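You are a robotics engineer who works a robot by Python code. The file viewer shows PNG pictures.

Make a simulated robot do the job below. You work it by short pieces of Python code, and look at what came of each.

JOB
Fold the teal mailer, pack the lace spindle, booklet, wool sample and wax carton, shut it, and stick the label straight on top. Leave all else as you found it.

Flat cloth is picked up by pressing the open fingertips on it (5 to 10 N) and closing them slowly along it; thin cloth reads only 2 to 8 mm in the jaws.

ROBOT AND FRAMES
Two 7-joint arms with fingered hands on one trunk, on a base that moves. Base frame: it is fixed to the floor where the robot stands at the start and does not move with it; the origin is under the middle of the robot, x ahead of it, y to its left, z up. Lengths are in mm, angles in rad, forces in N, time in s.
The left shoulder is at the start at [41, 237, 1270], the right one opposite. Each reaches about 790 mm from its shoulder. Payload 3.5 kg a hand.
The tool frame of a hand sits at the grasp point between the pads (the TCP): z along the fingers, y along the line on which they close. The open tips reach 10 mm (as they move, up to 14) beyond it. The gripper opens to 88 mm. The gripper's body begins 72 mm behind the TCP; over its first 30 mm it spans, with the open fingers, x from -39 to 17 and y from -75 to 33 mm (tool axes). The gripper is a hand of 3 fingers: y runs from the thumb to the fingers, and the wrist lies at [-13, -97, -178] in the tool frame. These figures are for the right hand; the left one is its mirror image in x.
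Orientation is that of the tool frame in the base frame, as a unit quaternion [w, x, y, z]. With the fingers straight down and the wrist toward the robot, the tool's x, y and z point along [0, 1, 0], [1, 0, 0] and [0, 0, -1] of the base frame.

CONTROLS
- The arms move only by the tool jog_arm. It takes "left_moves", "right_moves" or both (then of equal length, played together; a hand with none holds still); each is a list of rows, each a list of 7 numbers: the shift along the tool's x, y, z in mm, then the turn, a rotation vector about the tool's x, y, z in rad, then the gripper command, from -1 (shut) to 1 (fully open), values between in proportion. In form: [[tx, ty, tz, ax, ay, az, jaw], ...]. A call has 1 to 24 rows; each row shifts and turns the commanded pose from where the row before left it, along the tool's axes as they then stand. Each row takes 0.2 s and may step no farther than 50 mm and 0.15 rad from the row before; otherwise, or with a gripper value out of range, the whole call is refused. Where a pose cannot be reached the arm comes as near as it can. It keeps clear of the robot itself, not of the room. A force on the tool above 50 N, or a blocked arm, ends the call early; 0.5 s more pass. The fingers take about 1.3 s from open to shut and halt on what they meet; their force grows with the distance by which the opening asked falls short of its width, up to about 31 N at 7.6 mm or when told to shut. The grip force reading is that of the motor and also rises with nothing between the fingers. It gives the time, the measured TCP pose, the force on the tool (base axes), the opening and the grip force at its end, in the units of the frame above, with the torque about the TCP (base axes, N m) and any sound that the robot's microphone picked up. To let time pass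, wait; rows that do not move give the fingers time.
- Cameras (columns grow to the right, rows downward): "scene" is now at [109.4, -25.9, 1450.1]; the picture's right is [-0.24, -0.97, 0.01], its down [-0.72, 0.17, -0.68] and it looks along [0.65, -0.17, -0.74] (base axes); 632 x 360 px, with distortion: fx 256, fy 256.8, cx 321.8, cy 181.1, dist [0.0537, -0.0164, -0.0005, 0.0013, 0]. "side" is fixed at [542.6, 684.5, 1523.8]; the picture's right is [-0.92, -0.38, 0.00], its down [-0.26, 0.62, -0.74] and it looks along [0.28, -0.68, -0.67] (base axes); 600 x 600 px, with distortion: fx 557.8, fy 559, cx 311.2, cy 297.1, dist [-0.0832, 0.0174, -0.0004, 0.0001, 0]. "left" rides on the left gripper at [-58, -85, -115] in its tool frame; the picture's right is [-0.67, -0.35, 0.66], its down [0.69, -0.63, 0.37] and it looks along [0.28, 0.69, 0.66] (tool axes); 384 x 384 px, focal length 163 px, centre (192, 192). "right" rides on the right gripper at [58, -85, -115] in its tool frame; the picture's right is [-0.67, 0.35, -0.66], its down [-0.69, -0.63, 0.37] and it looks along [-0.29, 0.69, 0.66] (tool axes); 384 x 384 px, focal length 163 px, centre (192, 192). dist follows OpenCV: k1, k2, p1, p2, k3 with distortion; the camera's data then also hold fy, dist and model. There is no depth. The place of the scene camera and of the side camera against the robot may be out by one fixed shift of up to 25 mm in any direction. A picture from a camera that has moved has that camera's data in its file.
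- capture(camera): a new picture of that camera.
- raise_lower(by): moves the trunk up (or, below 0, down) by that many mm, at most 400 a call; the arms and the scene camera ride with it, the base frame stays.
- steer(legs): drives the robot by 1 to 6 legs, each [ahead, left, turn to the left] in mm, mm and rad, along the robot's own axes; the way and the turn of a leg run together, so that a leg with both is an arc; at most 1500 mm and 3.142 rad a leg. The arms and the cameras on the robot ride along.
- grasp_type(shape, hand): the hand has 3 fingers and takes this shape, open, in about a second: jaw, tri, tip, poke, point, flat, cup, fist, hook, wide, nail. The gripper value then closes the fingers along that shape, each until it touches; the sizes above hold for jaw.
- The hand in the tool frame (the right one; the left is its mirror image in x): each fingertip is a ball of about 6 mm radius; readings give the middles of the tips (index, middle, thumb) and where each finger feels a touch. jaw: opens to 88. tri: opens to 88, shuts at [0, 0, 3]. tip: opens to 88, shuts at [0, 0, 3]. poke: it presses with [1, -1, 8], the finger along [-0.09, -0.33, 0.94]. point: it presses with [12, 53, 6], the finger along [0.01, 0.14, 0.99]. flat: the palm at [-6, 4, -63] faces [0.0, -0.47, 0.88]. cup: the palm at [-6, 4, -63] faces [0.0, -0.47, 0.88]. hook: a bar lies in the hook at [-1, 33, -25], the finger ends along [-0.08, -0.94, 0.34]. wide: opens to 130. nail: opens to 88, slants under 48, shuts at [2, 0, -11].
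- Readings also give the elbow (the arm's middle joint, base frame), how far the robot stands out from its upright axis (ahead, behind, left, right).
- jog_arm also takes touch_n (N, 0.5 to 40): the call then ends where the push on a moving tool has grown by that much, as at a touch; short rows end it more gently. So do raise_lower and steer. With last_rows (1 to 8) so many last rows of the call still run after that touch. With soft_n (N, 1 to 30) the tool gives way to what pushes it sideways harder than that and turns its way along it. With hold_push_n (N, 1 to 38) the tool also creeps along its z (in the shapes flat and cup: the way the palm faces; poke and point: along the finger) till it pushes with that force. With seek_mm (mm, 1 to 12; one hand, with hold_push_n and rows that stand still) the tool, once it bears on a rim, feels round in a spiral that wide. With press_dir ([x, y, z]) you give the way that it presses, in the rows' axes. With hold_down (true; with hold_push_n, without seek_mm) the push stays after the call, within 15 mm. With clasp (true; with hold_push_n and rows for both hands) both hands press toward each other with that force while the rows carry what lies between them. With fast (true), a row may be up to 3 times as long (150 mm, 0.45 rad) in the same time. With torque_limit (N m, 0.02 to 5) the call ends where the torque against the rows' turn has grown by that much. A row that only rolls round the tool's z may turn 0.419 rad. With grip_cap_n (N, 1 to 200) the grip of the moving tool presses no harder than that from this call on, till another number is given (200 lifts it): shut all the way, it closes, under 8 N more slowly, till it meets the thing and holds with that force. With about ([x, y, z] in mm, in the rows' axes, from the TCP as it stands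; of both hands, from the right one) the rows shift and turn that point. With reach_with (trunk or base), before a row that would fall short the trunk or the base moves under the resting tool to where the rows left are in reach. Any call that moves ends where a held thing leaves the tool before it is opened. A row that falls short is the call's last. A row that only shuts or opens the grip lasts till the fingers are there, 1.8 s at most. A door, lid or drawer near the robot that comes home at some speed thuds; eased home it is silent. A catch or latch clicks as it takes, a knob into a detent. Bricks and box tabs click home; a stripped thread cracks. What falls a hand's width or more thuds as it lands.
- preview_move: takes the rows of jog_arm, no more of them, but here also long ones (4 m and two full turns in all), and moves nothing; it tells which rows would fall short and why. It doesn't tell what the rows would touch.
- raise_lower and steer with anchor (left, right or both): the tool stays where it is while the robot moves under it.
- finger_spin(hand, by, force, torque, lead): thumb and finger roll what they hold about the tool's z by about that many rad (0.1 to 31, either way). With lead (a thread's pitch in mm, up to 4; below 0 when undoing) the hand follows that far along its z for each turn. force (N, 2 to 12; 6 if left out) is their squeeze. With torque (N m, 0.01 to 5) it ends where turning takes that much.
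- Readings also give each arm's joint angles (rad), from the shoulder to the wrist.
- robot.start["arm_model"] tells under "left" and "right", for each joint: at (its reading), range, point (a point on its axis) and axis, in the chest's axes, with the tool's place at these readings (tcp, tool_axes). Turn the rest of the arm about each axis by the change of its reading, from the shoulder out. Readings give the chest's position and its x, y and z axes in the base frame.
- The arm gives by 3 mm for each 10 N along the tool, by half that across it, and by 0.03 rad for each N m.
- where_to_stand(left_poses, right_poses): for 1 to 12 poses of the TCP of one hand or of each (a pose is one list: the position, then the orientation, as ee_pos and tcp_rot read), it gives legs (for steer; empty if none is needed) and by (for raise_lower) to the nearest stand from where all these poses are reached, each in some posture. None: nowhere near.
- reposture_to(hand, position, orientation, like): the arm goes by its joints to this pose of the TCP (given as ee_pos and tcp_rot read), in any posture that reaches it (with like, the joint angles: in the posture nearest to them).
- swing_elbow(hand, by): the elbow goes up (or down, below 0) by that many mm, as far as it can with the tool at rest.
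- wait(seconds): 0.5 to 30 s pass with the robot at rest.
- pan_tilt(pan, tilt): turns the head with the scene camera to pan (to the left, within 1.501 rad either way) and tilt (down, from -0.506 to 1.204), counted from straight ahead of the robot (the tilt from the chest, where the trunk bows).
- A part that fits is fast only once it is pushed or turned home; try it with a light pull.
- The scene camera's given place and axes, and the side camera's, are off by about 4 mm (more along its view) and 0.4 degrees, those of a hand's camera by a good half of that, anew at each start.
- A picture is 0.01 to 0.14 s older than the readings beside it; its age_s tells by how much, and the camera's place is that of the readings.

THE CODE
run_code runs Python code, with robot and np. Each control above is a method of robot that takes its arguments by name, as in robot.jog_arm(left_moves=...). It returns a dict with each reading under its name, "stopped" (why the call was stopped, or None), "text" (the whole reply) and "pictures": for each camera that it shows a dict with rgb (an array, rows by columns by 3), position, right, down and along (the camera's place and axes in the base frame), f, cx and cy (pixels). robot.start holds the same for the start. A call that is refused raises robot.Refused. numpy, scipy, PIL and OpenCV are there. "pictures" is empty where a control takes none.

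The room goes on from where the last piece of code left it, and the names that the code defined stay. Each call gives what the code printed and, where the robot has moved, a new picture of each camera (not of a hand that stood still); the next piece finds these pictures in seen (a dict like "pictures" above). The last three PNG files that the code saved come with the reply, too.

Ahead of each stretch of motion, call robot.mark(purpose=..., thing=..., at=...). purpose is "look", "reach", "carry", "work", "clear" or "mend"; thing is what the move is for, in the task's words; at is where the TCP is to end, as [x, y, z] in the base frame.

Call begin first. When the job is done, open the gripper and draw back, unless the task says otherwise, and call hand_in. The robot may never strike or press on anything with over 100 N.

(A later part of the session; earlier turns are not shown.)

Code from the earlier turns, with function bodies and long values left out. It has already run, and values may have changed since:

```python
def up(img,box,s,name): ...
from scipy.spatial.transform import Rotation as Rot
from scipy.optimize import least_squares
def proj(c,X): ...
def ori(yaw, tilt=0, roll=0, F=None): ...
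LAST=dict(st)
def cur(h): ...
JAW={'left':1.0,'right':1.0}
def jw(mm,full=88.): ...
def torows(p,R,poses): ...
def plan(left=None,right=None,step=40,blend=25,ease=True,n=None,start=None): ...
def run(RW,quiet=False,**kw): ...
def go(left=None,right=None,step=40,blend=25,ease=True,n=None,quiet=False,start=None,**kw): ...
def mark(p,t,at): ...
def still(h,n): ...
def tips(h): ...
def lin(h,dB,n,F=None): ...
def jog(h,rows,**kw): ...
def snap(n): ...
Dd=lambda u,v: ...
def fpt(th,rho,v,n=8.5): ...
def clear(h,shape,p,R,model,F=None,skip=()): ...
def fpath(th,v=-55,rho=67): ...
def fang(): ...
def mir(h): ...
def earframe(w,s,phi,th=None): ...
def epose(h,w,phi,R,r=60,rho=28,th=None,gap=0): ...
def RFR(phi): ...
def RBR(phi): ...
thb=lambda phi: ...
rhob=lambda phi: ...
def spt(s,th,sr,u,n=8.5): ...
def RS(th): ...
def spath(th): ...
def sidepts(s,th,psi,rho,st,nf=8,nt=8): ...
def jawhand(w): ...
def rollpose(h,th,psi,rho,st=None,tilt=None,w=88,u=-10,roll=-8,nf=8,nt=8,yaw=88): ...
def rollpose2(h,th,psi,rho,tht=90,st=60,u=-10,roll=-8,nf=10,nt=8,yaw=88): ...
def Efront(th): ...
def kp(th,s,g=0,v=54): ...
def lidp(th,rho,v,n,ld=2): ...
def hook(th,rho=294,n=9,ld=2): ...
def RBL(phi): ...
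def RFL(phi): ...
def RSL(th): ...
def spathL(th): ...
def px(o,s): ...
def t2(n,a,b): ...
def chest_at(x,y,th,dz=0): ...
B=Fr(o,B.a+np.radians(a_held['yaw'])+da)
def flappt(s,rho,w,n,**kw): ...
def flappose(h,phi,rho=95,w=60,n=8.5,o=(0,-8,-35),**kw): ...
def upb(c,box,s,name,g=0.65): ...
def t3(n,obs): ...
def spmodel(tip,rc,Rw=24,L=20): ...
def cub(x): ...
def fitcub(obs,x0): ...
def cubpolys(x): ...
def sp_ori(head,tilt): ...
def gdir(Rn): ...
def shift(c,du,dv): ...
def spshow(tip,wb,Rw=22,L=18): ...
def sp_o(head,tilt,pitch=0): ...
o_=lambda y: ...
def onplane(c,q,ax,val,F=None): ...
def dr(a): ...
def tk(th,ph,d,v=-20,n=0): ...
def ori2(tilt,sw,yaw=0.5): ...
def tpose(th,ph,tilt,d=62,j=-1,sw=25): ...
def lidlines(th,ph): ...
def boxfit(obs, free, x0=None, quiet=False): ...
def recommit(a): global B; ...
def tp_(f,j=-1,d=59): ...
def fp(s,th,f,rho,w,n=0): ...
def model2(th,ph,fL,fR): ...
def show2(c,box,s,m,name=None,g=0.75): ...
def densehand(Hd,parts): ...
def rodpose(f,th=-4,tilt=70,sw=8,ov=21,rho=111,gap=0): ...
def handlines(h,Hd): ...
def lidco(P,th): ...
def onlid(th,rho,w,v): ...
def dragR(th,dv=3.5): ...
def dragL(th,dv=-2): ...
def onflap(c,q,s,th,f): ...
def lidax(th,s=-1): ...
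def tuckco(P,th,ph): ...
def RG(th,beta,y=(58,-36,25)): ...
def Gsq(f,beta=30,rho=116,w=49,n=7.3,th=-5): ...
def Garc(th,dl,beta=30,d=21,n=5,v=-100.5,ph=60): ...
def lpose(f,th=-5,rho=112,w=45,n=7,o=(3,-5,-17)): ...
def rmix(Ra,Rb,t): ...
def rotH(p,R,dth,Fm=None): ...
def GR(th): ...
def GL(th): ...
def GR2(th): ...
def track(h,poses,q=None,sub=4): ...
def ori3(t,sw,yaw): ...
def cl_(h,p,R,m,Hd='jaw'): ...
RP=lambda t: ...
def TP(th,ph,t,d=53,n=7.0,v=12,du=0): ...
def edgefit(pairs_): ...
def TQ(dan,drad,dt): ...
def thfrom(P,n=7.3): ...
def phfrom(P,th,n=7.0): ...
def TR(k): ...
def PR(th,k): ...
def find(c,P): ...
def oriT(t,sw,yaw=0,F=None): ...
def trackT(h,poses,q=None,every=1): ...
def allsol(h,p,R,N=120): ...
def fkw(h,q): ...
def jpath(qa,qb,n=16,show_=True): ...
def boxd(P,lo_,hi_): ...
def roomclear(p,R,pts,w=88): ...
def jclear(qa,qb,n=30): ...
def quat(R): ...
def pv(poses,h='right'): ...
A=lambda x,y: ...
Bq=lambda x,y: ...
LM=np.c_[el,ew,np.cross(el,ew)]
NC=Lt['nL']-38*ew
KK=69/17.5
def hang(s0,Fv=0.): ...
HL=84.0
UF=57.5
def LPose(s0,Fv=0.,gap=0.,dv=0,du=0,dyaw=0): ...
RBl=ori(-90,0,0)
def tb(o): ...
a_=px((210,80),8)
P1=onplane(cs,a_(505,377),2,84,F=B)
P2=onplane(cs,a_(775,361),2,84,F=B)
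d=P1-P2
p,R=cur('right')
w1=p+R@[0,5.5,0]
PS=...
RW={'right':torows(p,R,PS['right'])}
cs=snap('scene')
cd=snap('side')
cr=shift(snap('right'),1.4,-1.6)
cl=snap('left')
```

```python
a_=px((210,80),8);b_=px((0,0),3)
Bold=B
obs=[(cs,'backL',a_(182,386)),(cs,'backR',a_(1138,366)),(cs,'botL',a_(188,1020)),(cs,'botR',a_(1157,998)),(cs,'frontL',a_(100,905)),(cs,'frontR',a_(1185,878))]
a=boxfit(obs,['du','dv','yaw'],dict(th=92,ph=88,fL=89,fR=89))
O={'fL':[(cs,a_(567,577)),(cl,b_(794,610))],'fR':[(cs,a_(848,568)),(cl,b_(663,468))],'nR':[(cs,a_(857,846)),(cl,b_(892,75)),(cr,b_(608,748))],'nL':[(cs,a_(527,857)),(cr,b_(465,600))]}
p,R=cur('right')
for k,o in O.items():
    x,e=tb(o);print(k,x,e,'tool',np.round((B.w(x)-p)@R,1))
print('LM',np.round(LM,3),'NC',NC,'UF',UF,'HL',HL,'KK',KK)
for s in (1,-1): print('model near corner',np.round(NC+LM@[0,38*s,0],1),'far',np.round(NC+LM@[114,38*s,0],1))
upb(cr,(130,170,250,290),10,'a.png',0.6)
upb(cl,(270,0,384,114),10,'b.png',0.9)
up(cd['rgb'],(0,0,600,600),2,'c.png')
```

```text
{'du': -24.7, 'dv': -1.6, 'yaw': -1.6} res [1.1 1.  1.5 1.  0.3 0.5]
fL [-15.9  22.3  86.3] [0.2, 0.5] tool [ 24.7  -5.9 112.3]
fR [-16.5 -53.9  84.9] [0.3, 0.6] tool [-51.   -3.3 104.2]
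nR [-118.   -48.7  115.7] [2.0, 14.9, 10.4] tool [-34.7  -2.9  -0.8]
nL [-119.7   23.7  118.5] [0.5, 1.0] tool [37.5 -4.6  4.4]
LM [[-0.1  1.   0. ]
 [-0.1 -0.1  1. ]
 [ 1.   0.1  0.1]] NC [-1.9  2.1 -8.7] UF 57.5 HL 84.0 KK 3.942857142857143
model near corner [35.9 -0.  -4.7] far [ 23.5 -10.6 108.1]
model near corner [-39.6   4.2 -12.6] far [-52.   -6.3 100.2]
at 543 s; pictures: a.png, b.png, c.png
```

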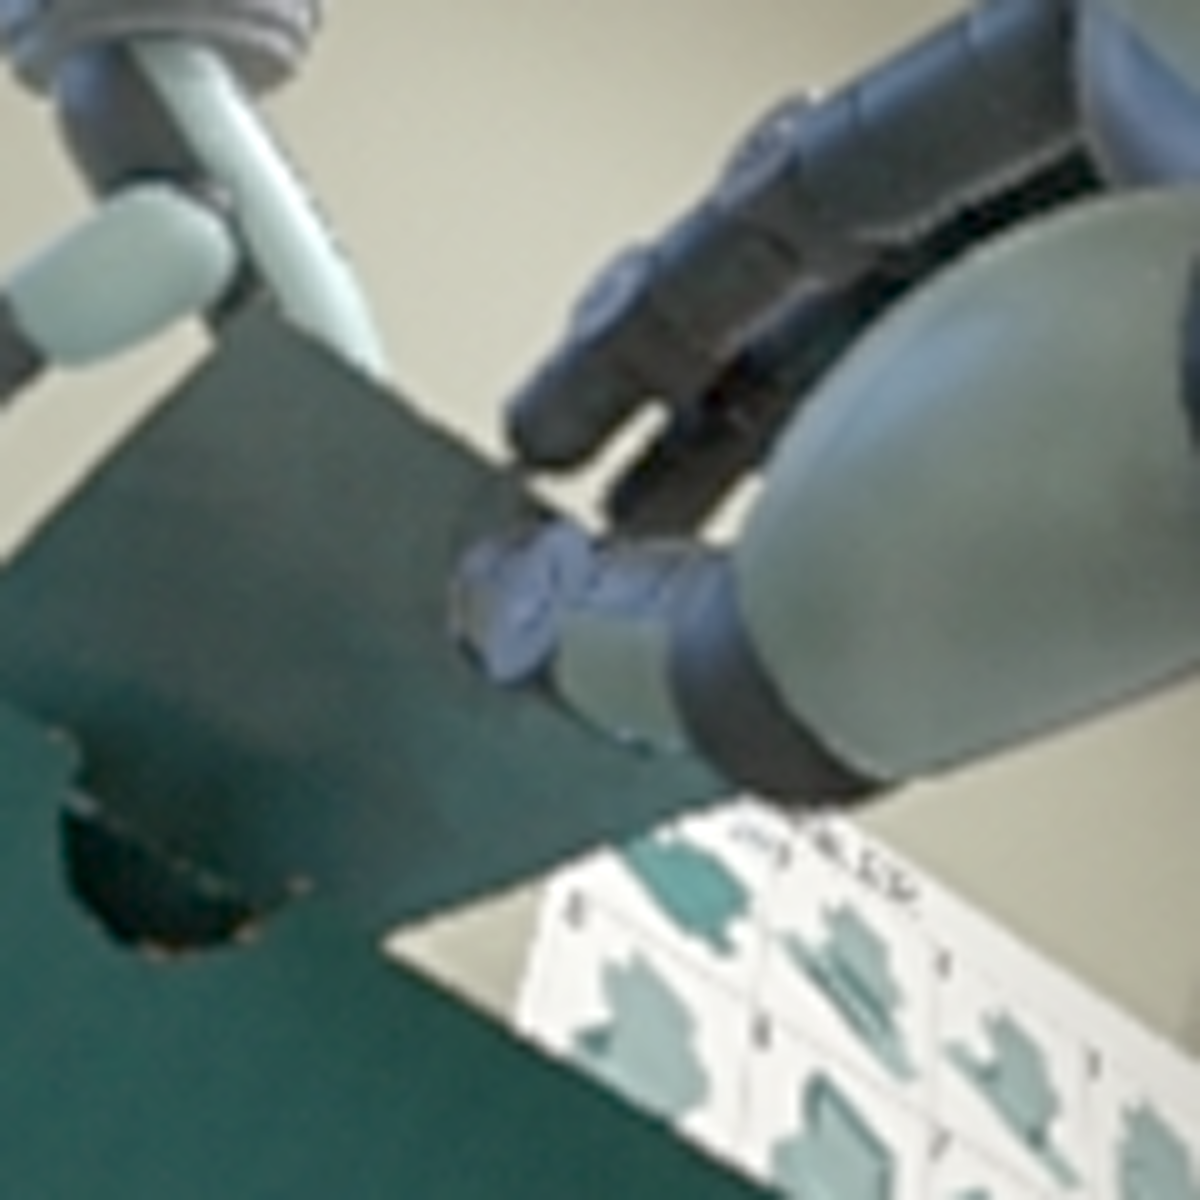

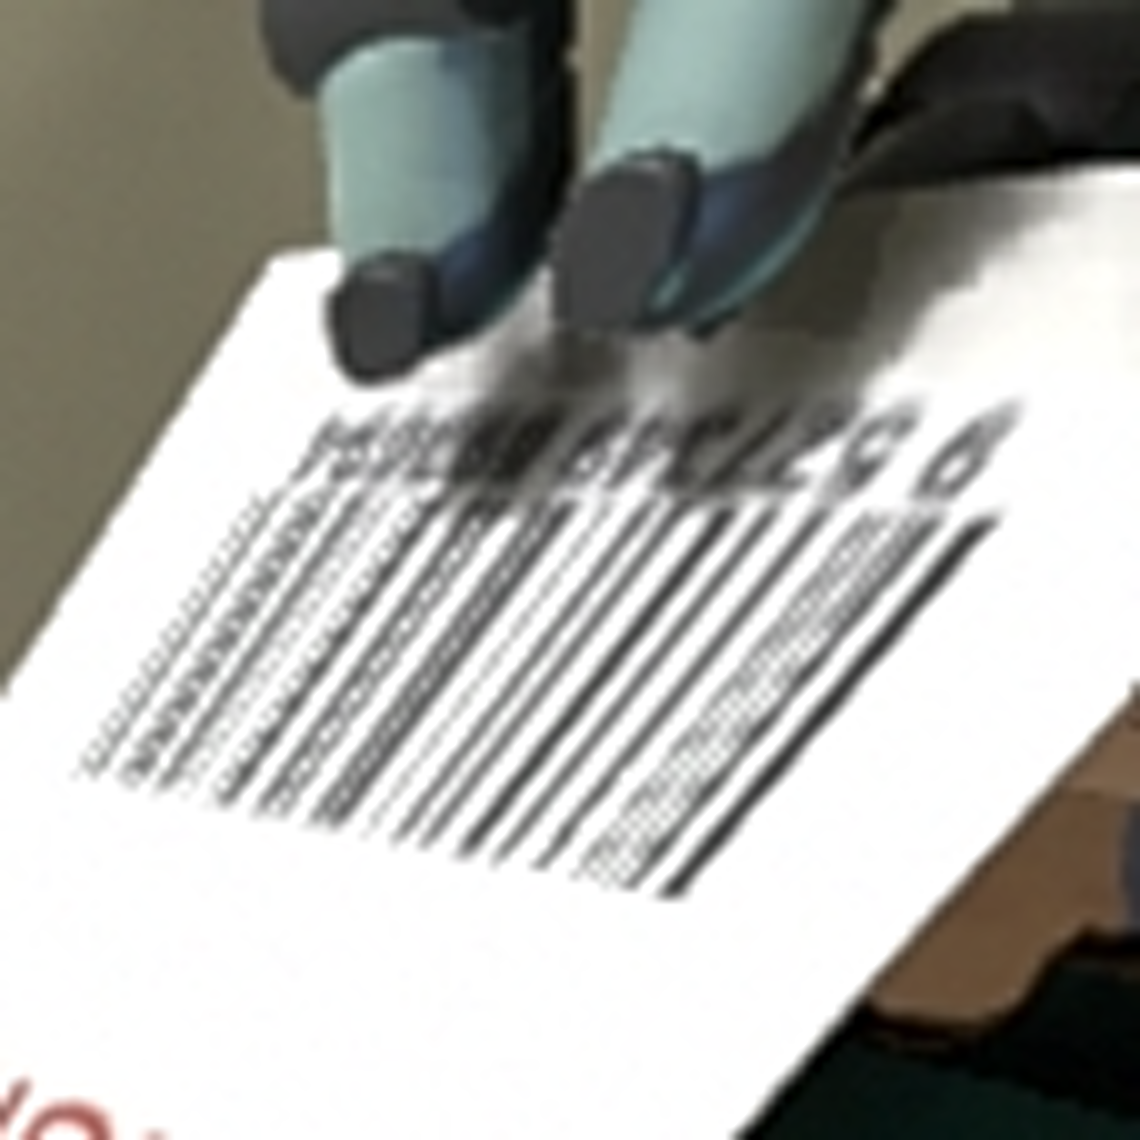

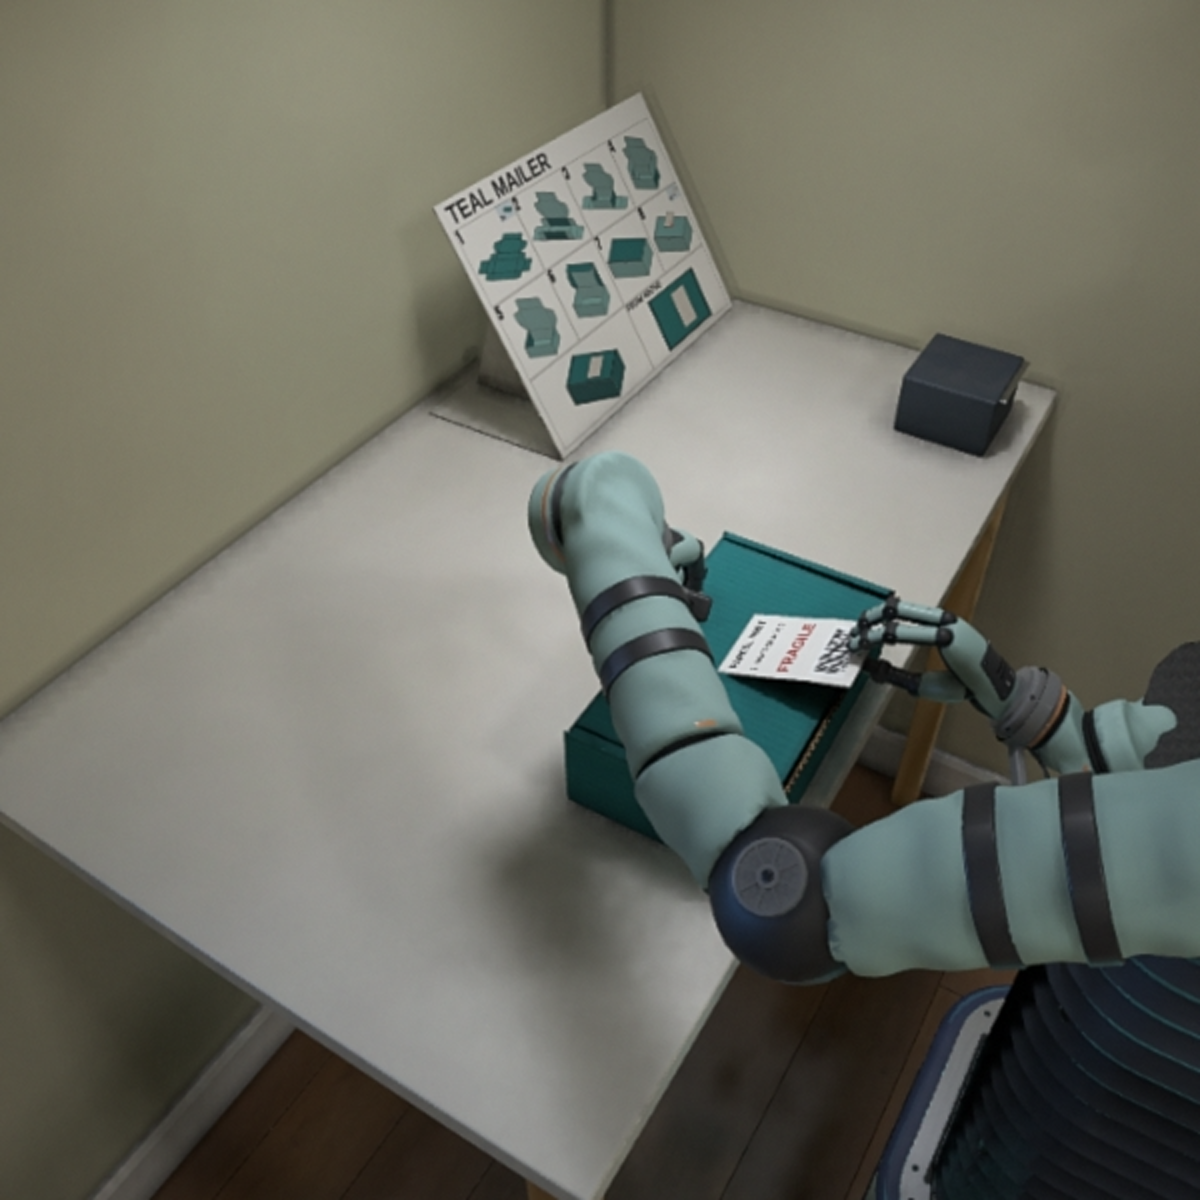

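```python
ra=px((130,170),10);lb=px((270,0),10);sd=px((0,0),2)
p,R=cur('right')
def labpts(x,L=38.,W=38.):
    # tool frame: near-edge centre x[:3], rotvec x[3:6] on LM, hinge angles x[6:8] (down +)
    M=LM@Rot.from_rotvec(x[3:6]).as_matrix();c=np.array(x[:3]);o={};ang=0
    for i,nm in enumerate(('n','g','h','f')):
        o[nm+'L']=c+M@[0,W,0];o[nm+'R']=c-M@[0,W,0];o[nm+'C']=c.copy()
        if i in(1,2): ang+=x[5+i]
        c=c+M@[L*np.cos(ang),0,-L*np.sin(ang)]
    return o,M
def lineres(c,A,Bp,q):
    a=proj(c,A)[0];b=proj(c,Bp)[0];d=(b-a)/np.linalg.norm(b-a);e=np.array(q)-a;return d[0]*e[1]-d[1]*e[0]
PT=[(cs,'fL',a_(567,577)),(cs,'fR',a_(848,568)),(cs,'nL',a_(527,857)),(cs,'nR',a_(857,846)),(cl,'fL',b_(794,610)),(cl,'fR',b_(663,468)),(cl,'nR',lb(275,255)),(cr,'nL',ra(265,290)),(cd,'fL',sd(720,672)),(cd,'fR',sd(757,615)),(cd,'nL',sd(853,688))]
LN=[(cr,'nL','nR',ra(520,485)),(cr,'nL','nR',ra(600,535)),(cr,'nL','gL',ra(0,570)),(cr,'nR','gR',ra(745,798)),(cr,'nR','gR',ra(550,878)),(cl,'nL','nR',lb(1140,162)),(cl,'nL','nR',lb(850,187))]
def fitlab(PT,LN,p,R,x0):
    def f(x):
        o,M=labpts(x);w={k:p+R@v for k,v in o.items()}
        return np.r_[np.concatenate([(proj(c,w[n])[0]-np.array(q))*(0.3 if c is cd else 1) for c,n,q in PT]),[lineres(c,w[n1],w[n2],q) for c,n1,n2,q in LN],3*x[6:8]]
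    s=least_squares(f,x0,loss='soft_l1');return s.x,f(s.x)
x,e=fitlab(PT,LN,p,R,np.r_[NC,0,0,0,0,0]+1e-3)
print(np.round(x[:3],1),np.round(np.degrees(x[3:]),1));print(np.round(e,1))
o,M=labpts(x)
for k,v in o.items(): print(k,np.round(v,1),B.l(p+R@v))
print('thumb centre in label frame',np.round((np.array(LAST['right_fingertips'])-x[:3])@M,1),'touch',np.round((np.array([-.5,-2.6,.8])-x[:3])@M,1))
```

```text
[-0.8 -1.5 -4.5] [-0.6 -1.8 -0.5 -0.6 -2.8]
[ 0.4  0.9  0.1  0.2  0.9  1.6  0.7  0.7  0.2  0.4 -1.   0.   0.5 -0.6  1.5 -1.3 -0.4 -0.2 -0.3 -0.4 -0.3 -0.2  2.9  2.3 -0.9  0.5 -0.   1.3  1.3
 -0.  -0.1]
nL [36.9 -4.1 -0.2] [-123.9   22.6  120.2]
nR [-38.5   1.   -8.7] [-124.2  -53.4  121.4]
nC [-0.8 -1.5 -4.5] [-124.   -15.4  120.8]
gL [32.5 -6.4 37.4] [-88.2  22.2 107.2]
gR [-42.9  -1.3  28.9] [-88.5 -53.8 108.3]
gC [-5.2 -3.8 33.2] [-88.3 -15.8 107.8]
hL [28.1 -8.3 75.1] [-52.3  21.9  94.6]
hR [-47.3  -3.2  66.6] [-52.6 -54.1  95.7]
hC [-9.6 -5.7 70.9] [-52.5 -16.1  95.1]
fL [ 23.8  -8.4 112.9] [-15.9  21.6  83.7]
fR [-51.5  -3.2 104.4] [-16.2 -54.4  84.9]
fC [-13.9  -5.8 108.6] [-16.1 -16.4  84.3]
thumb centre in label frame [[ 6.6  6.2 10.4]
 [ 6.7 -8.1 11. ]
 [ 6.8  2.4 -6.9]] touch [ 5.3  1.  -0.7]
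at 543 s; pictures: none, as the robot has not moved
```

```python
XL=x.copy()
for nm,c,q1,q2,h_ in (('box back scene',cs,a_(215,388),a_(1105,370),84),('front wall scene',cs,a_(125,906),a_(1165,880),82),('back L cam',cl,b_(753,1150),b_(512,508),84),('label far scene',cs,a_(567,577),a_(848,568),83),('label far L',cl,b_(794,610),b_(663,468),83)):
    P1=onplane(c,q1,2,h_,F=B);P2=onplane(c,q2,2,h_,F=B);d=P1-P2;print(nm,P1,P2,'yaw %.1f'%np.degrees(np.arctan2(-d[0],d[1])))
for nm,c,q1,q2,h_ in (('lid right edge',cs,a_(1103,375),a_(1150,860),82),('lid left edge',cs,a_(215,392),a_(133,880),82),('lid right edge Lcam',cl,b_(512,490),b_(750,225),82)):
    P1=onplane(c,q1,2,h_,F=B);P2=onplane(c,q2,2,h_,F=B);d=P1-P2;print(nm,P1,P2,'yaw %.1f'%np.degrees(np.arctan2(d[1],d[0])))
recommit(a)
m=model2(91.5,88,89,89)
show2(cs,(210,80,390,230),8,{k:m[k] for k in ('lid','front','back')},'a.png')
show2(cl,(100,0,384,384),3,{k:m[k] for k in ('lid','front')},'b.png')
show2(cr,(0,100,300,384),4,{k:m[k] for k in ('front',)},'c.png',0.55)
print(tips('left'),tips('right'))
```

```text
box back scene [ 58.5 124.5  84. ] [  51.5 -132.    84. ] yaw -1.6
front wall scene [-107.3  129.6   82. ] [-114.8 -129.4   82. ] yaw -1.7
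back L cam [ 56.9 100.5  84. ] [  47.6 -113.8   84. ] yaw -2.5
label far scene [-13.   22.6  83. ] [-14.3 -54.2  83. ] yaw -0.9
label far L [-16.   20.9  83. ] [-16.9 -55.4  83. ] yaw -0.7
lid right edge [  51.4 -131.6   82. ] [-108.9 -126.3   82. ] yaw -1.9
lid left edge [ 58.8 125.1  82. ] [-100.1  128.6   82. ] yaw -1.3
lid right edge Lcam [  44.4 -128.5   82. ] [-108.9 -124.    82. ] yaw -1.7
frame in table [-76.2 -37.7   0. ] 1.2
[[ 58.9 -26.3  88. ]
 [ 72.7 -26.5  89. ]
 [ 63.1  32.4  89.1]] [[-89.2 -10.1 128.2]
 [-88.6 -24.3 129. ]
 [-94.9 -14.3 111.9]]
at 543 s; pictures: a.png, b.png, c.png
```

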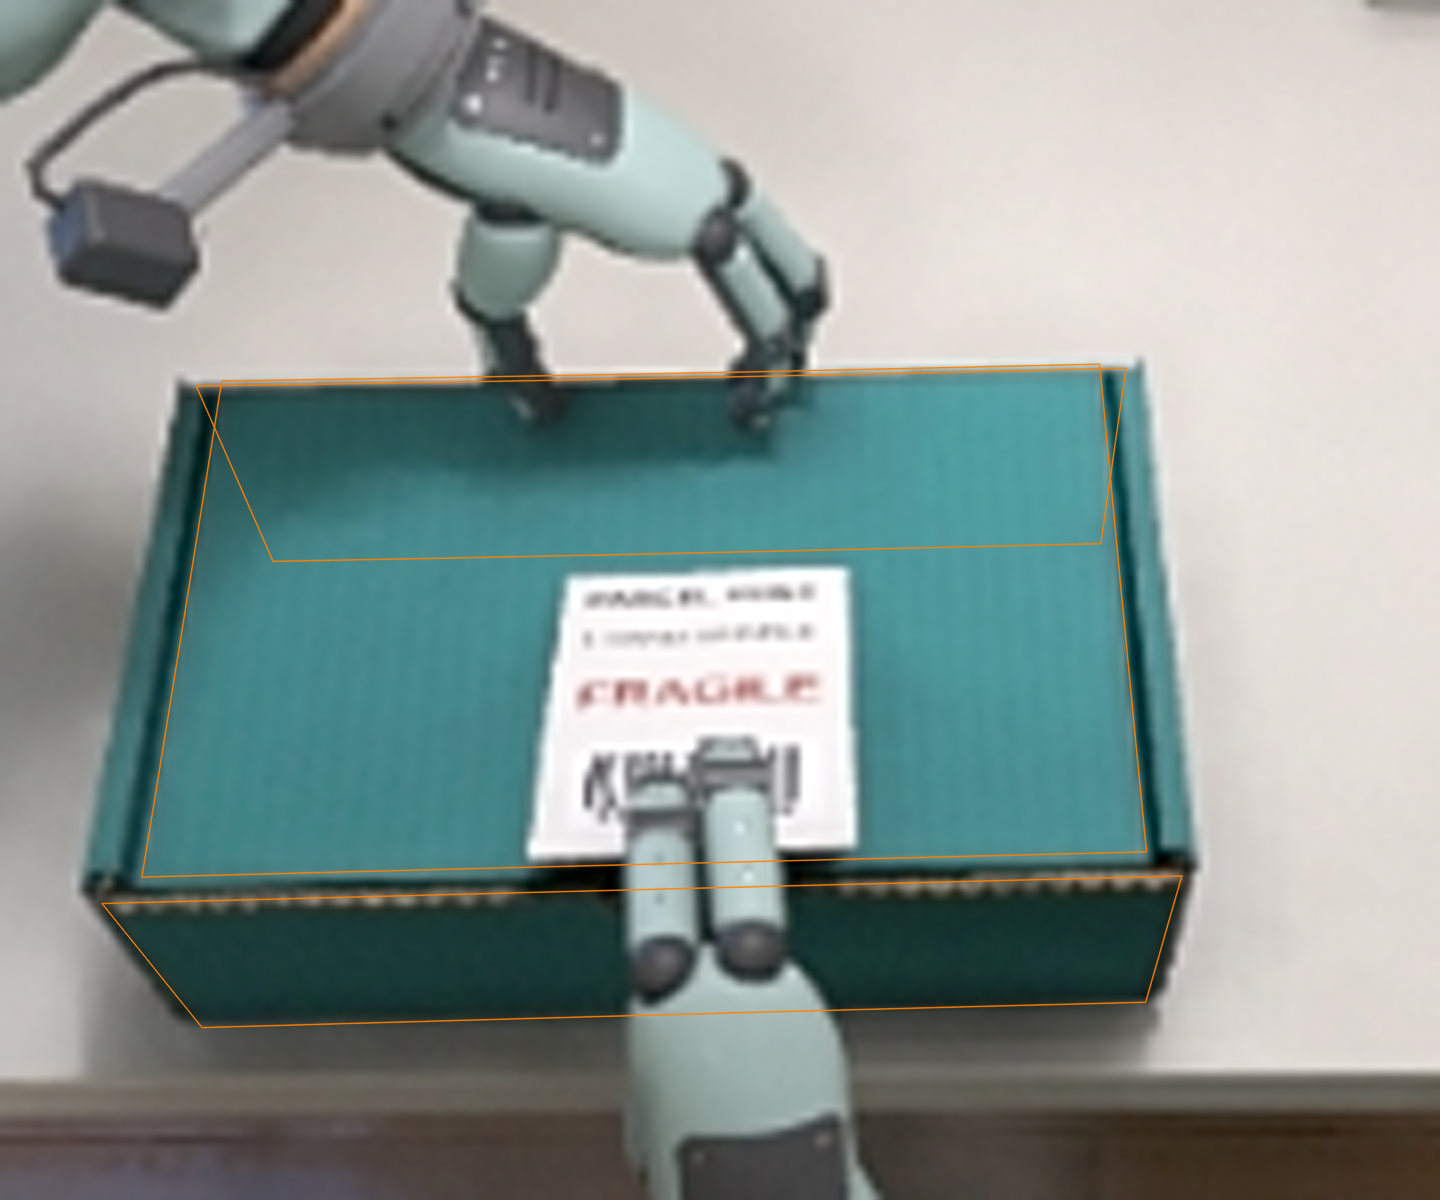

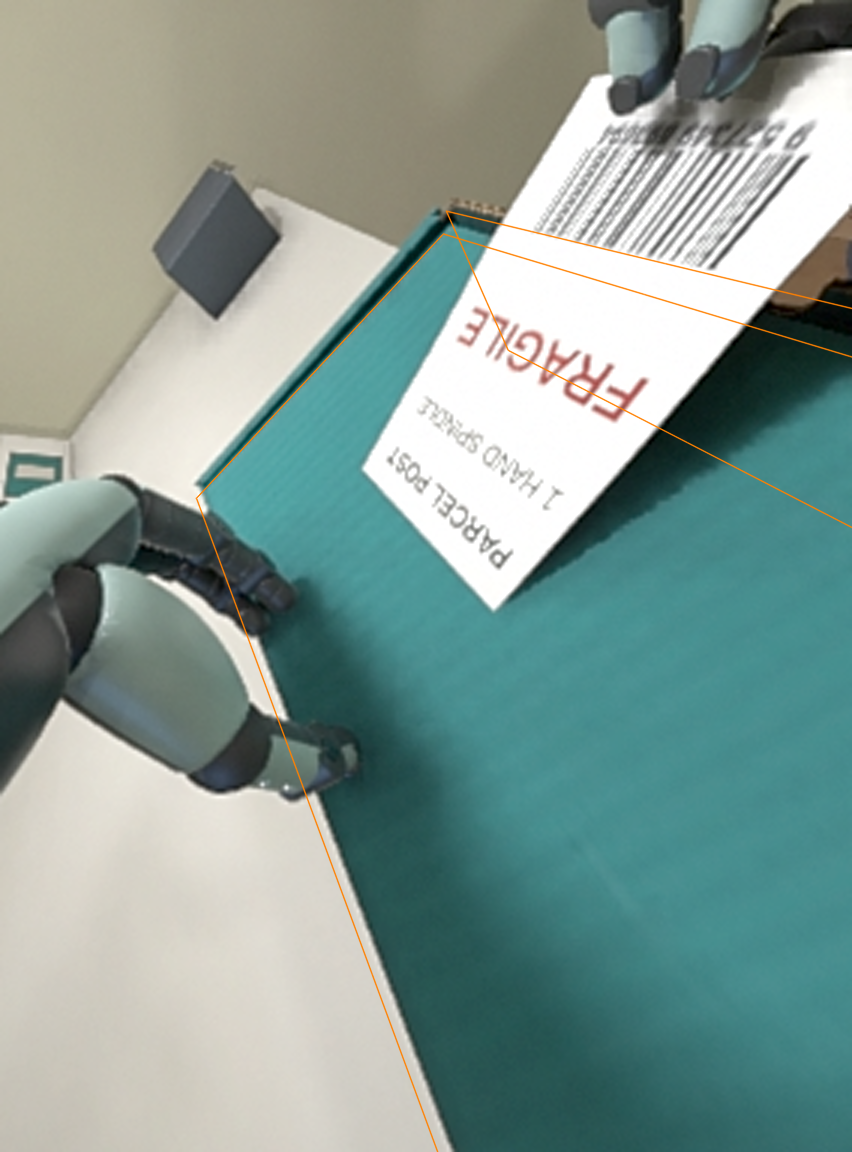

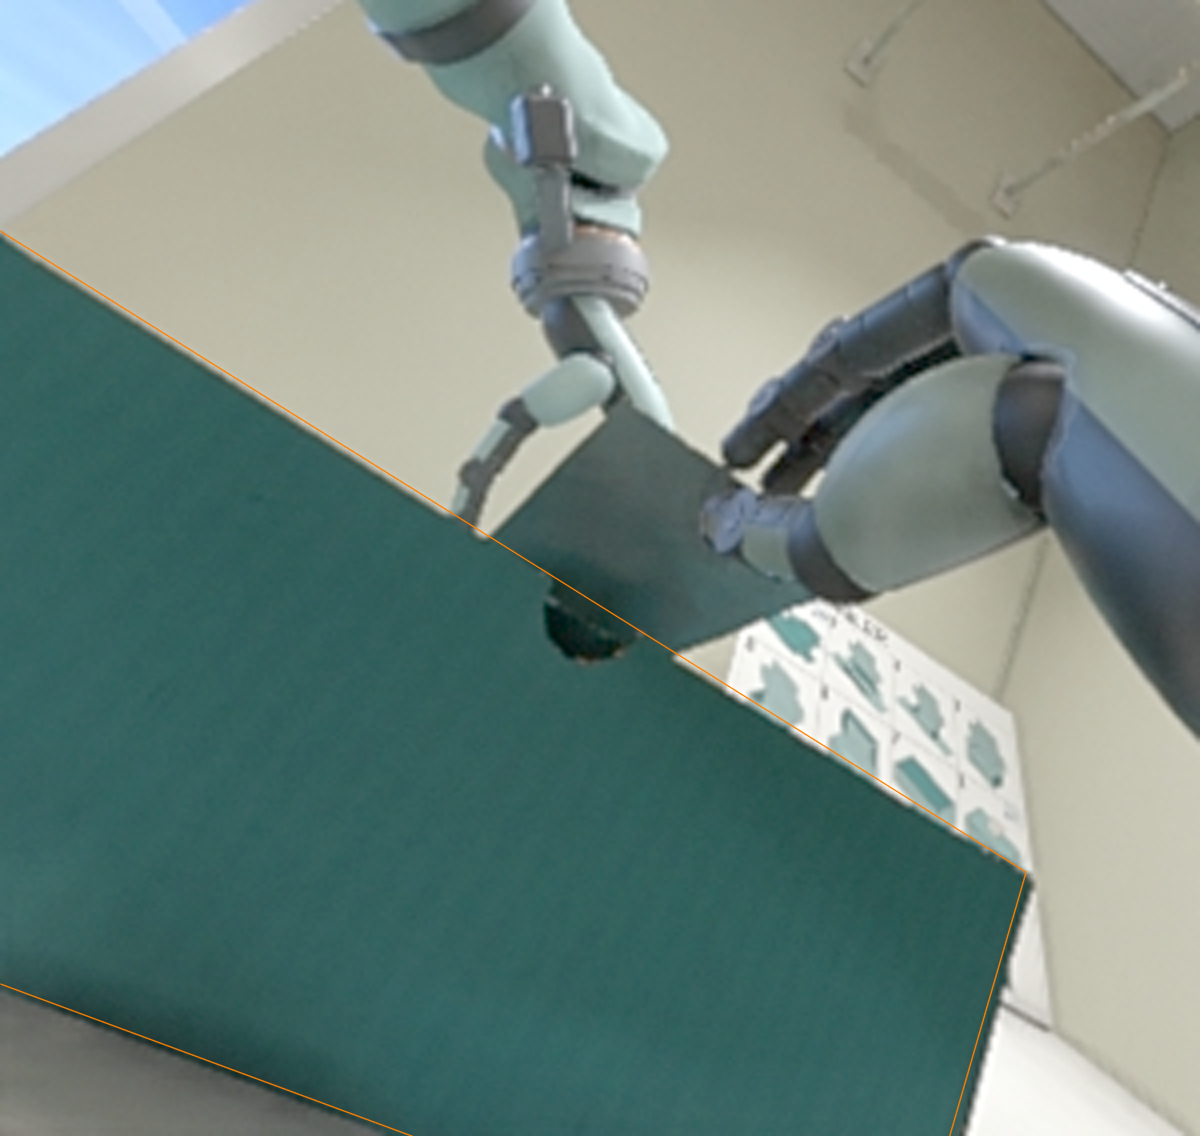

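```python
NC0=NC.copy();NC=np.array([-0.8,1.5,-4.0]);UF=56.0
RBl=ori(-90,0,0)
kw=dict(du=0,dv=0,dyaw=0.3)
hovR=LPose(12,0,9,**kw)
p,R=cur('right');pl,Rl=cur('left')
up1=LPose(13,0,8,du=-44,dv=-13,dyaw=1.2)
print(B.l(p),B.l(up1[0]),B.l(hovR[0]))
wr=[up1,(LPose(12,0,13,du=-24,dv=-6,dyaw=.6)),hovR]
waitL=(B.w([50,2,134]),RBl,jw(10))
wl=[(pl+B.d([0,0,18]),Rl,jw(44)),(B.w([60,2,130]),RBl,jw(26)),waitL]
JAW0=JAW['right'];JAW['right']=-1.
RW,PS=plan(left=wl,right=wr,step=14,blend=10);JAW['right']=JAW0
print(len(RW['right']))
for (p_,R_,j),(pl_,Rl_,jl) in zip(PS['right'],PS['left']): print(B.l(p_),'|',B.l(pl_),round((jl+1)*44))
t_=robot.preview_move(left_moves=RW['left'],right_moves=RW['right'])['text'].split('\n')[0];print(t_);assert t_.startswith('every')
mark('mend','label',hovR[0])
r=jog('right',[[0,0,0,0,0,0,-1.]],grip_cap_n=8)
print(LAST['right_fingertips'])
assert LAST['right_finger_force']>3
r=run(RW)
cs=snap('scene');cd=snap('side');cl=snap('left');cr=shift(snap('right'),1.4,-1.6)
upb(cs,(210,80,390,230),8,'a.png',0.8);upb(cl,(100,60,384,340),4,'b.png',0.8);upb(cr,(60,150,260,330),6,'c.png',0.6)
```

```text
[-94.2 -15.3 121.1] [-86.1 -13.8 138.4] [-42.7   0.8 137.9]
9
[-93.2 -15.1 123.2] | [63.   1.7 95.2] 44
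[-91.2 -14.7 127.6] | [ 62.9   1.7 102.2] 44
[-89.1 -14.3 132. ] | [ 62.6   1.7 109.2] 44
[-86.7 -13.8 136.3] | [ 62.    1.8 116.1] 38
[-79.7 -11.1 139.5] | [ 60.9   1.9 122.8] 32
[-68.2  -6.6 141. ] | [ 58.7   2.  128.1] 26
[-56.1  -2.9 140.1] | [ 55.1   2.  131.7] 18
[-47.   -0.4 138.6] | [ 51.7   2.  133.3] 13
[-42.7   0.8 137.9] | [ 50.   2. 134.] 10
every row is in reach
t 543.8 stopped None
  ( left F [ 1.5 -0.3  6.7] hold None elb h 231 )
  right B [-94.2 -15.3 120.9] F [ 0.4 -0.6  0.6] w 1.9 gf 8.1 elb [-445.4 -287.6   49.4] q [  4.   3. -58. 106.  55.  59. -99.]
     right_mean force [0.1, 0.11, -0.01]
     right_touch [[4.8, -4.6, 2.8], [-10.9, -0.1, 2.0], [1.4, -4.3, 2.2]]
[[4.7, -1.3, 1.7], [-8.3, 5.6, 1.3], [0.5, -9.1, 1.0]]
t 546.7 stopped None
  left B [ 51.5   3.8 133.4] F [-1.2 -0.3  0. ] w 10.3 gf 0.0 elb [-148.6  289.5  251.1] q [ 64.  37. -40.  83. 115. -92. -15.]
  right B [-42.9   0.5 138.2] F [-0.2  0.3  0.2] w 0.9 gf 8.1 elb [-386.2 -271.2   58.7] q [ 15.   0. -55.  93.  46.  66. -91.]
     right_touch [[2.7, -4.8, 2.5], [-11.5, -0.5, 1.6], [0.8, -4.5, 2.0]]
at 547 s; pictures: scene, right, left, side, a.png, b.png, c.png
```

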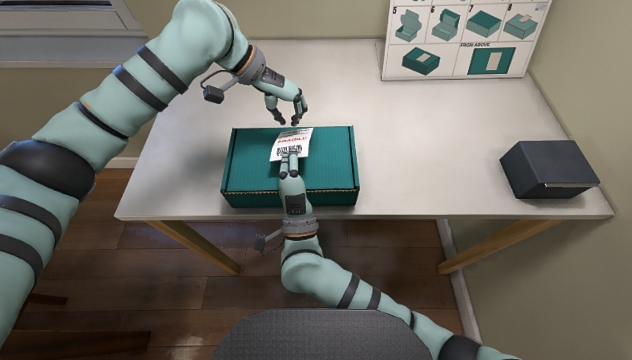

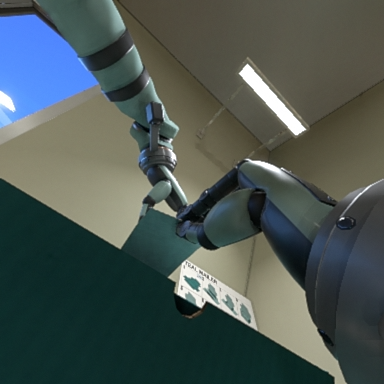

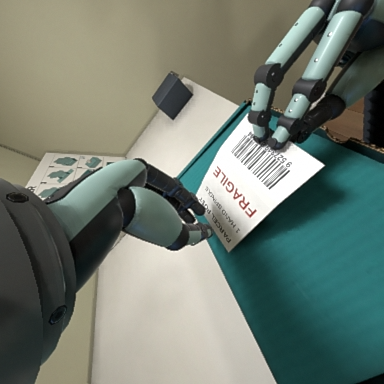

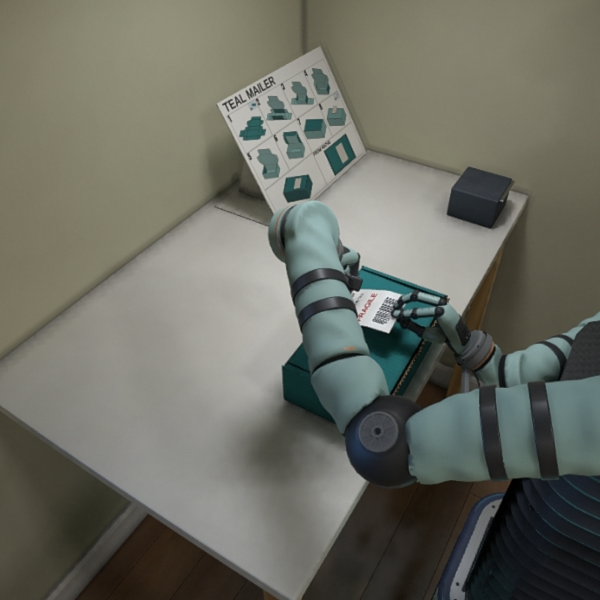

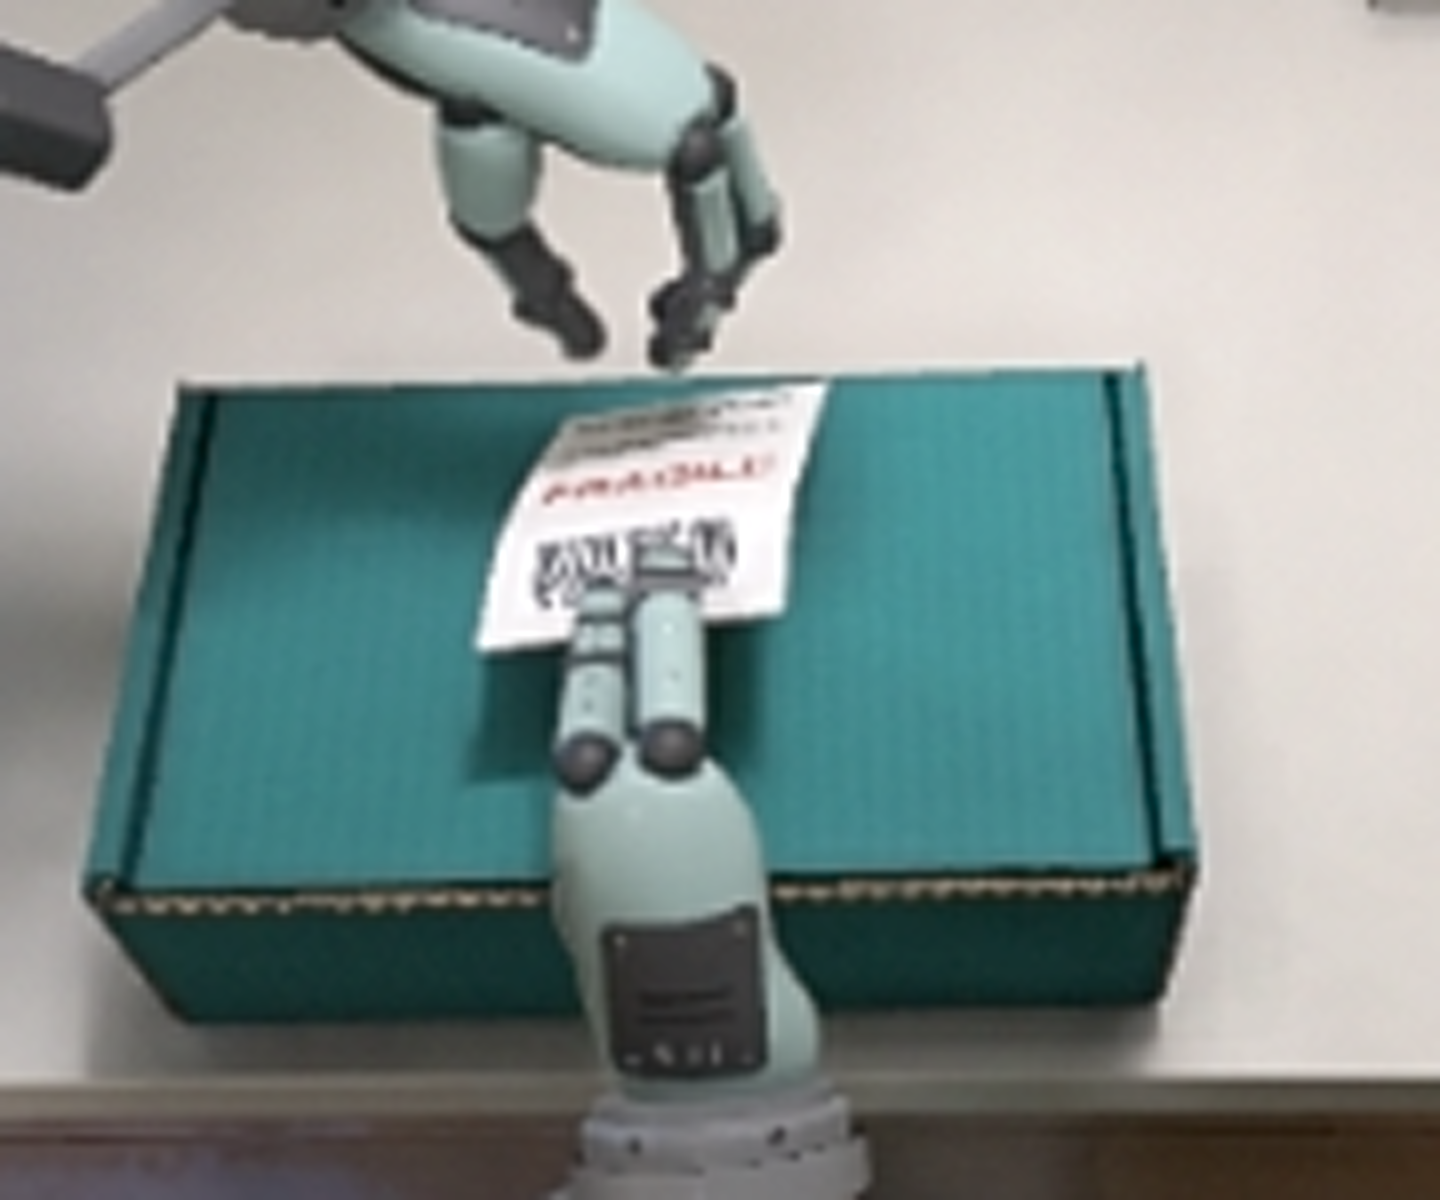

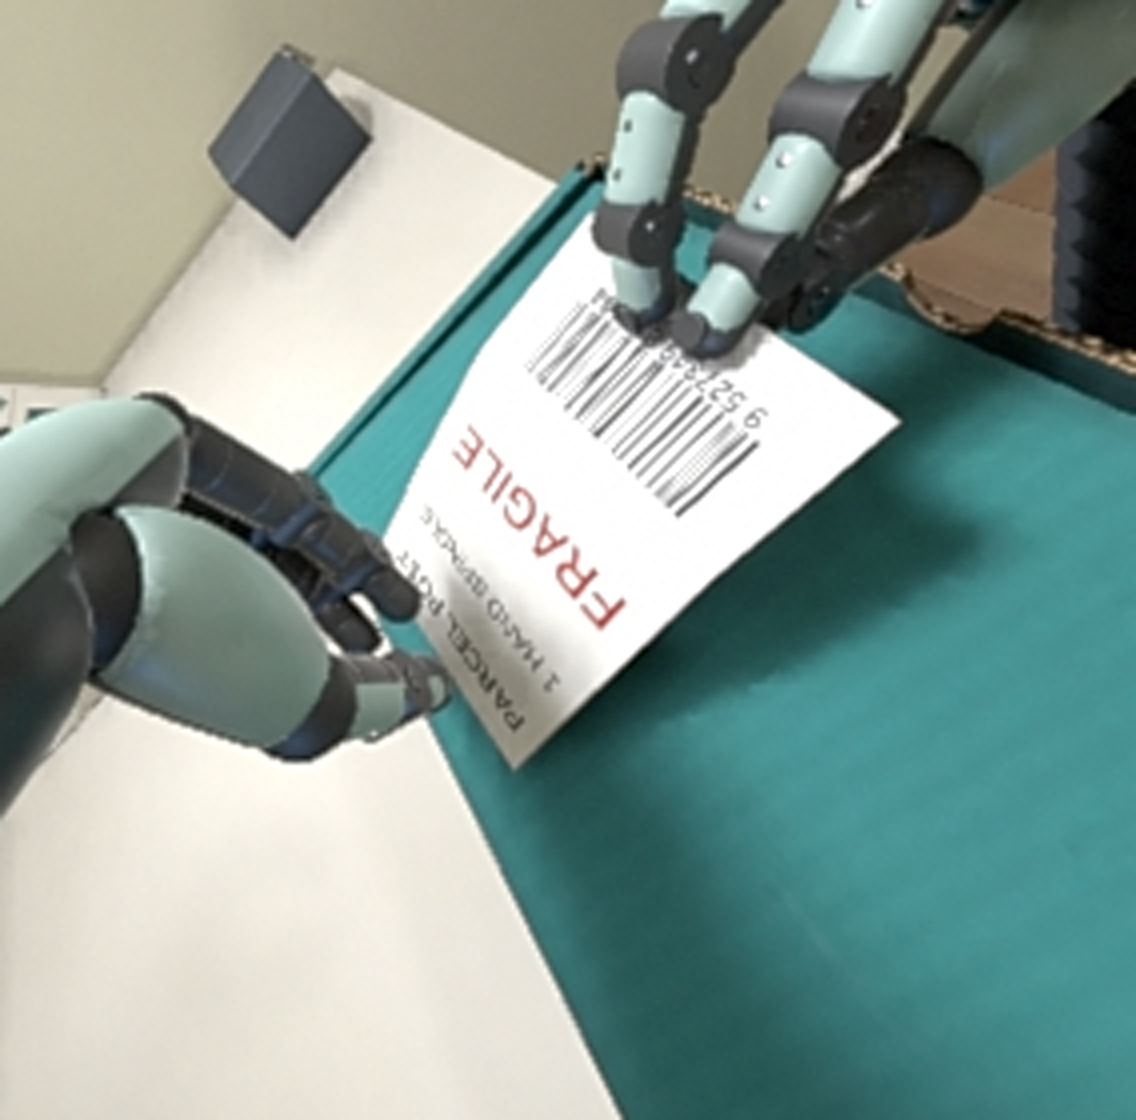

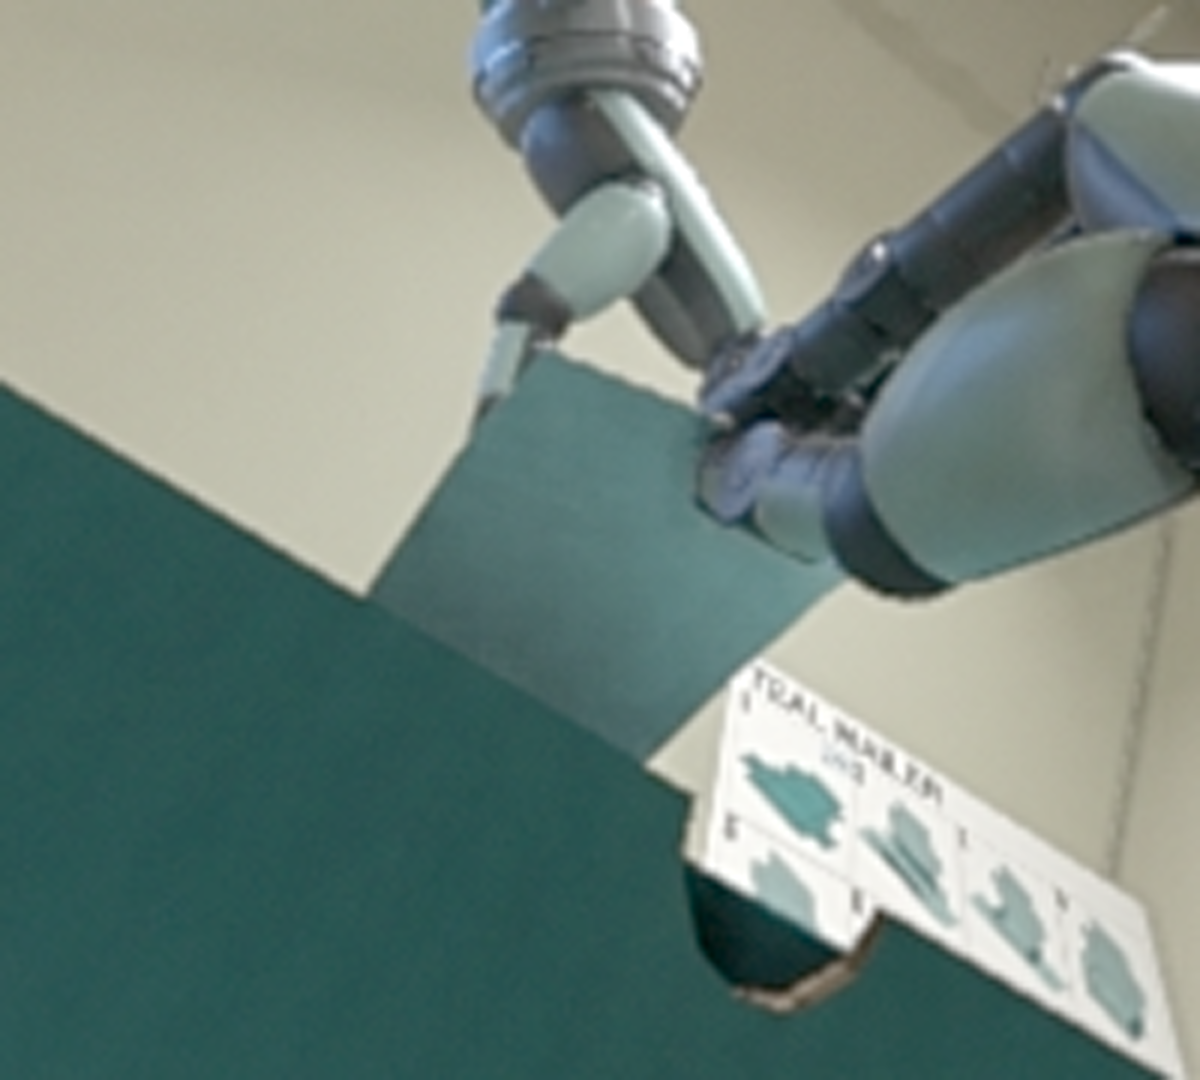

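```python
a_=px((210,80),8);b_=px((100,60),4);c_=px((60,150),6)
p,R=cur('right')
PT=[(cs,'fL',a_(567,419)),(cs,'fR',a_(829,380)),(cs,'nL',a_(475,652)),(cs,'nR',a_(781,611)),(cs,'gL',a_(497,535)),(cl,'fL',b_(516,769)),(cl,'nL',b_(901,421)),(cl,'gR',b_(479,349)),(cr,'nL',c_(535,348))]
LN=[(cr,'nL','nR',c_(690,404)),(cr,'nL','gL',c_(460,460)),(cr,'nR','gR',c_(830,595)),(cr,'nR','gR',c_(760,655)),(cl,'nL','nR',b_(770,325)),(cl,'nR','gR',b_(585,220)),(cl,'hR','fR',b_(385,535)),(cl,'nL','gL',b_(760,535))]
def fitlab(PT,LN,p,R,x0,wh=0.):
    def f(x):
        o,M=labpts(x);w={k:p+R@v for k,v in o.items()}
        return np.r_[np.concatenate([(proj(c,w[n])[0]-np.array(q))*(0.3 if c is cd else 1) for c,n,q in PT]),[lineres(c,w[n1],w[n2],q) for c,n1,n2,q in LN],wh*x[6:8]]
    s=least_squares(f,x0,loss='soft_l1');return s.x,f(s.x)
x,e=fitlab(PT,LN,p,R,np.r_[NC,-.3,0,0,.3,.1]+1e-3)
print(np.round(x[:3],1),np.round(np.degrees(x[3:]),1));print(np.round(e,1))
o,M=labpts(x)
for k,v in o.items(): print(k,np.round(v,1),B.l(p+R@v))
print('tips in label frame',np.round((np.array(LAST['right_fingertips'])-x[:3])@M,1))
print('label ypr in B',np.round(Rot.from_matrix(B.R.T@R@M).as_euler('ZYX',degrees=True),1))
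poly={'l':np.array([B.l(p+R@o[k]) for k in ('nL','gL','hL','fL','fR','hR','gR','nR','nL')])}
show2(cs,(250,110,340,190),12,poly,'a.png');show2(cl,(160,90,340,270),6,poly,'b.png');show2(cr,(100,180,230,310),8,poly,'c.png',.6)
```

```text
[-2.9 -1.  -3.8] [-12.1  -1.4  -3.8   7.4  15.3]
[ 1.1  0.7  1.2  0.3  1.7  0.7  1.8  0.5  1.9  1.8 -0.4  0.2 -0.   0.3  1.5  0.6  4.7 -0.9  1.1 -0.1 -0.  -4.   1.5  0.2 -0.5  1.2  0.   0. ]
nL [ 33.2 -11.2   1.8] [-45.8  34.3 129.1]
nR [-39.1   9.2  -9.5] [-47.2 -39.9 145.7]
nC [-2.9 -1.  -3.8] [-46.5  -2.8 137.4]
gL [ 26.8 -13.4  39.2] [ -8.5  32.  122.2]
gR [-45.5   7.   27.9] [ -9.9 -42.1 138.8]
gC [-9.4 -3.2 33.6] [ -9.2  -5.1 130.5]
hL [ 19.1 -20.3  75.8] [ 27.6  28.7 110.6]
hR [-53.2   0.2  64.5] [ 26.1 -45.4 127.3]
hC [-17.  -10.1  70.2] [ 26.8  -8.4 118.9]
fL [  9.4 -36.4 108.8] [59.2 23.5 90.2]
fR [-62.9 -15.9  97.6] [ 57.7 -50.6 106.9]
fC [-26.7 -26.1 103.2] [ 58.5 -13.6  98.5]
tips in label frame [[ 4.5  7.2  2.6]
 [ 6.6 -6.   4.1]
 [ 6.2  4.7 -6.9]]
label ypr in B [ -3.5  10.5 -12.9]
at 547 s; pictures: a.png, b.png, c.png
```

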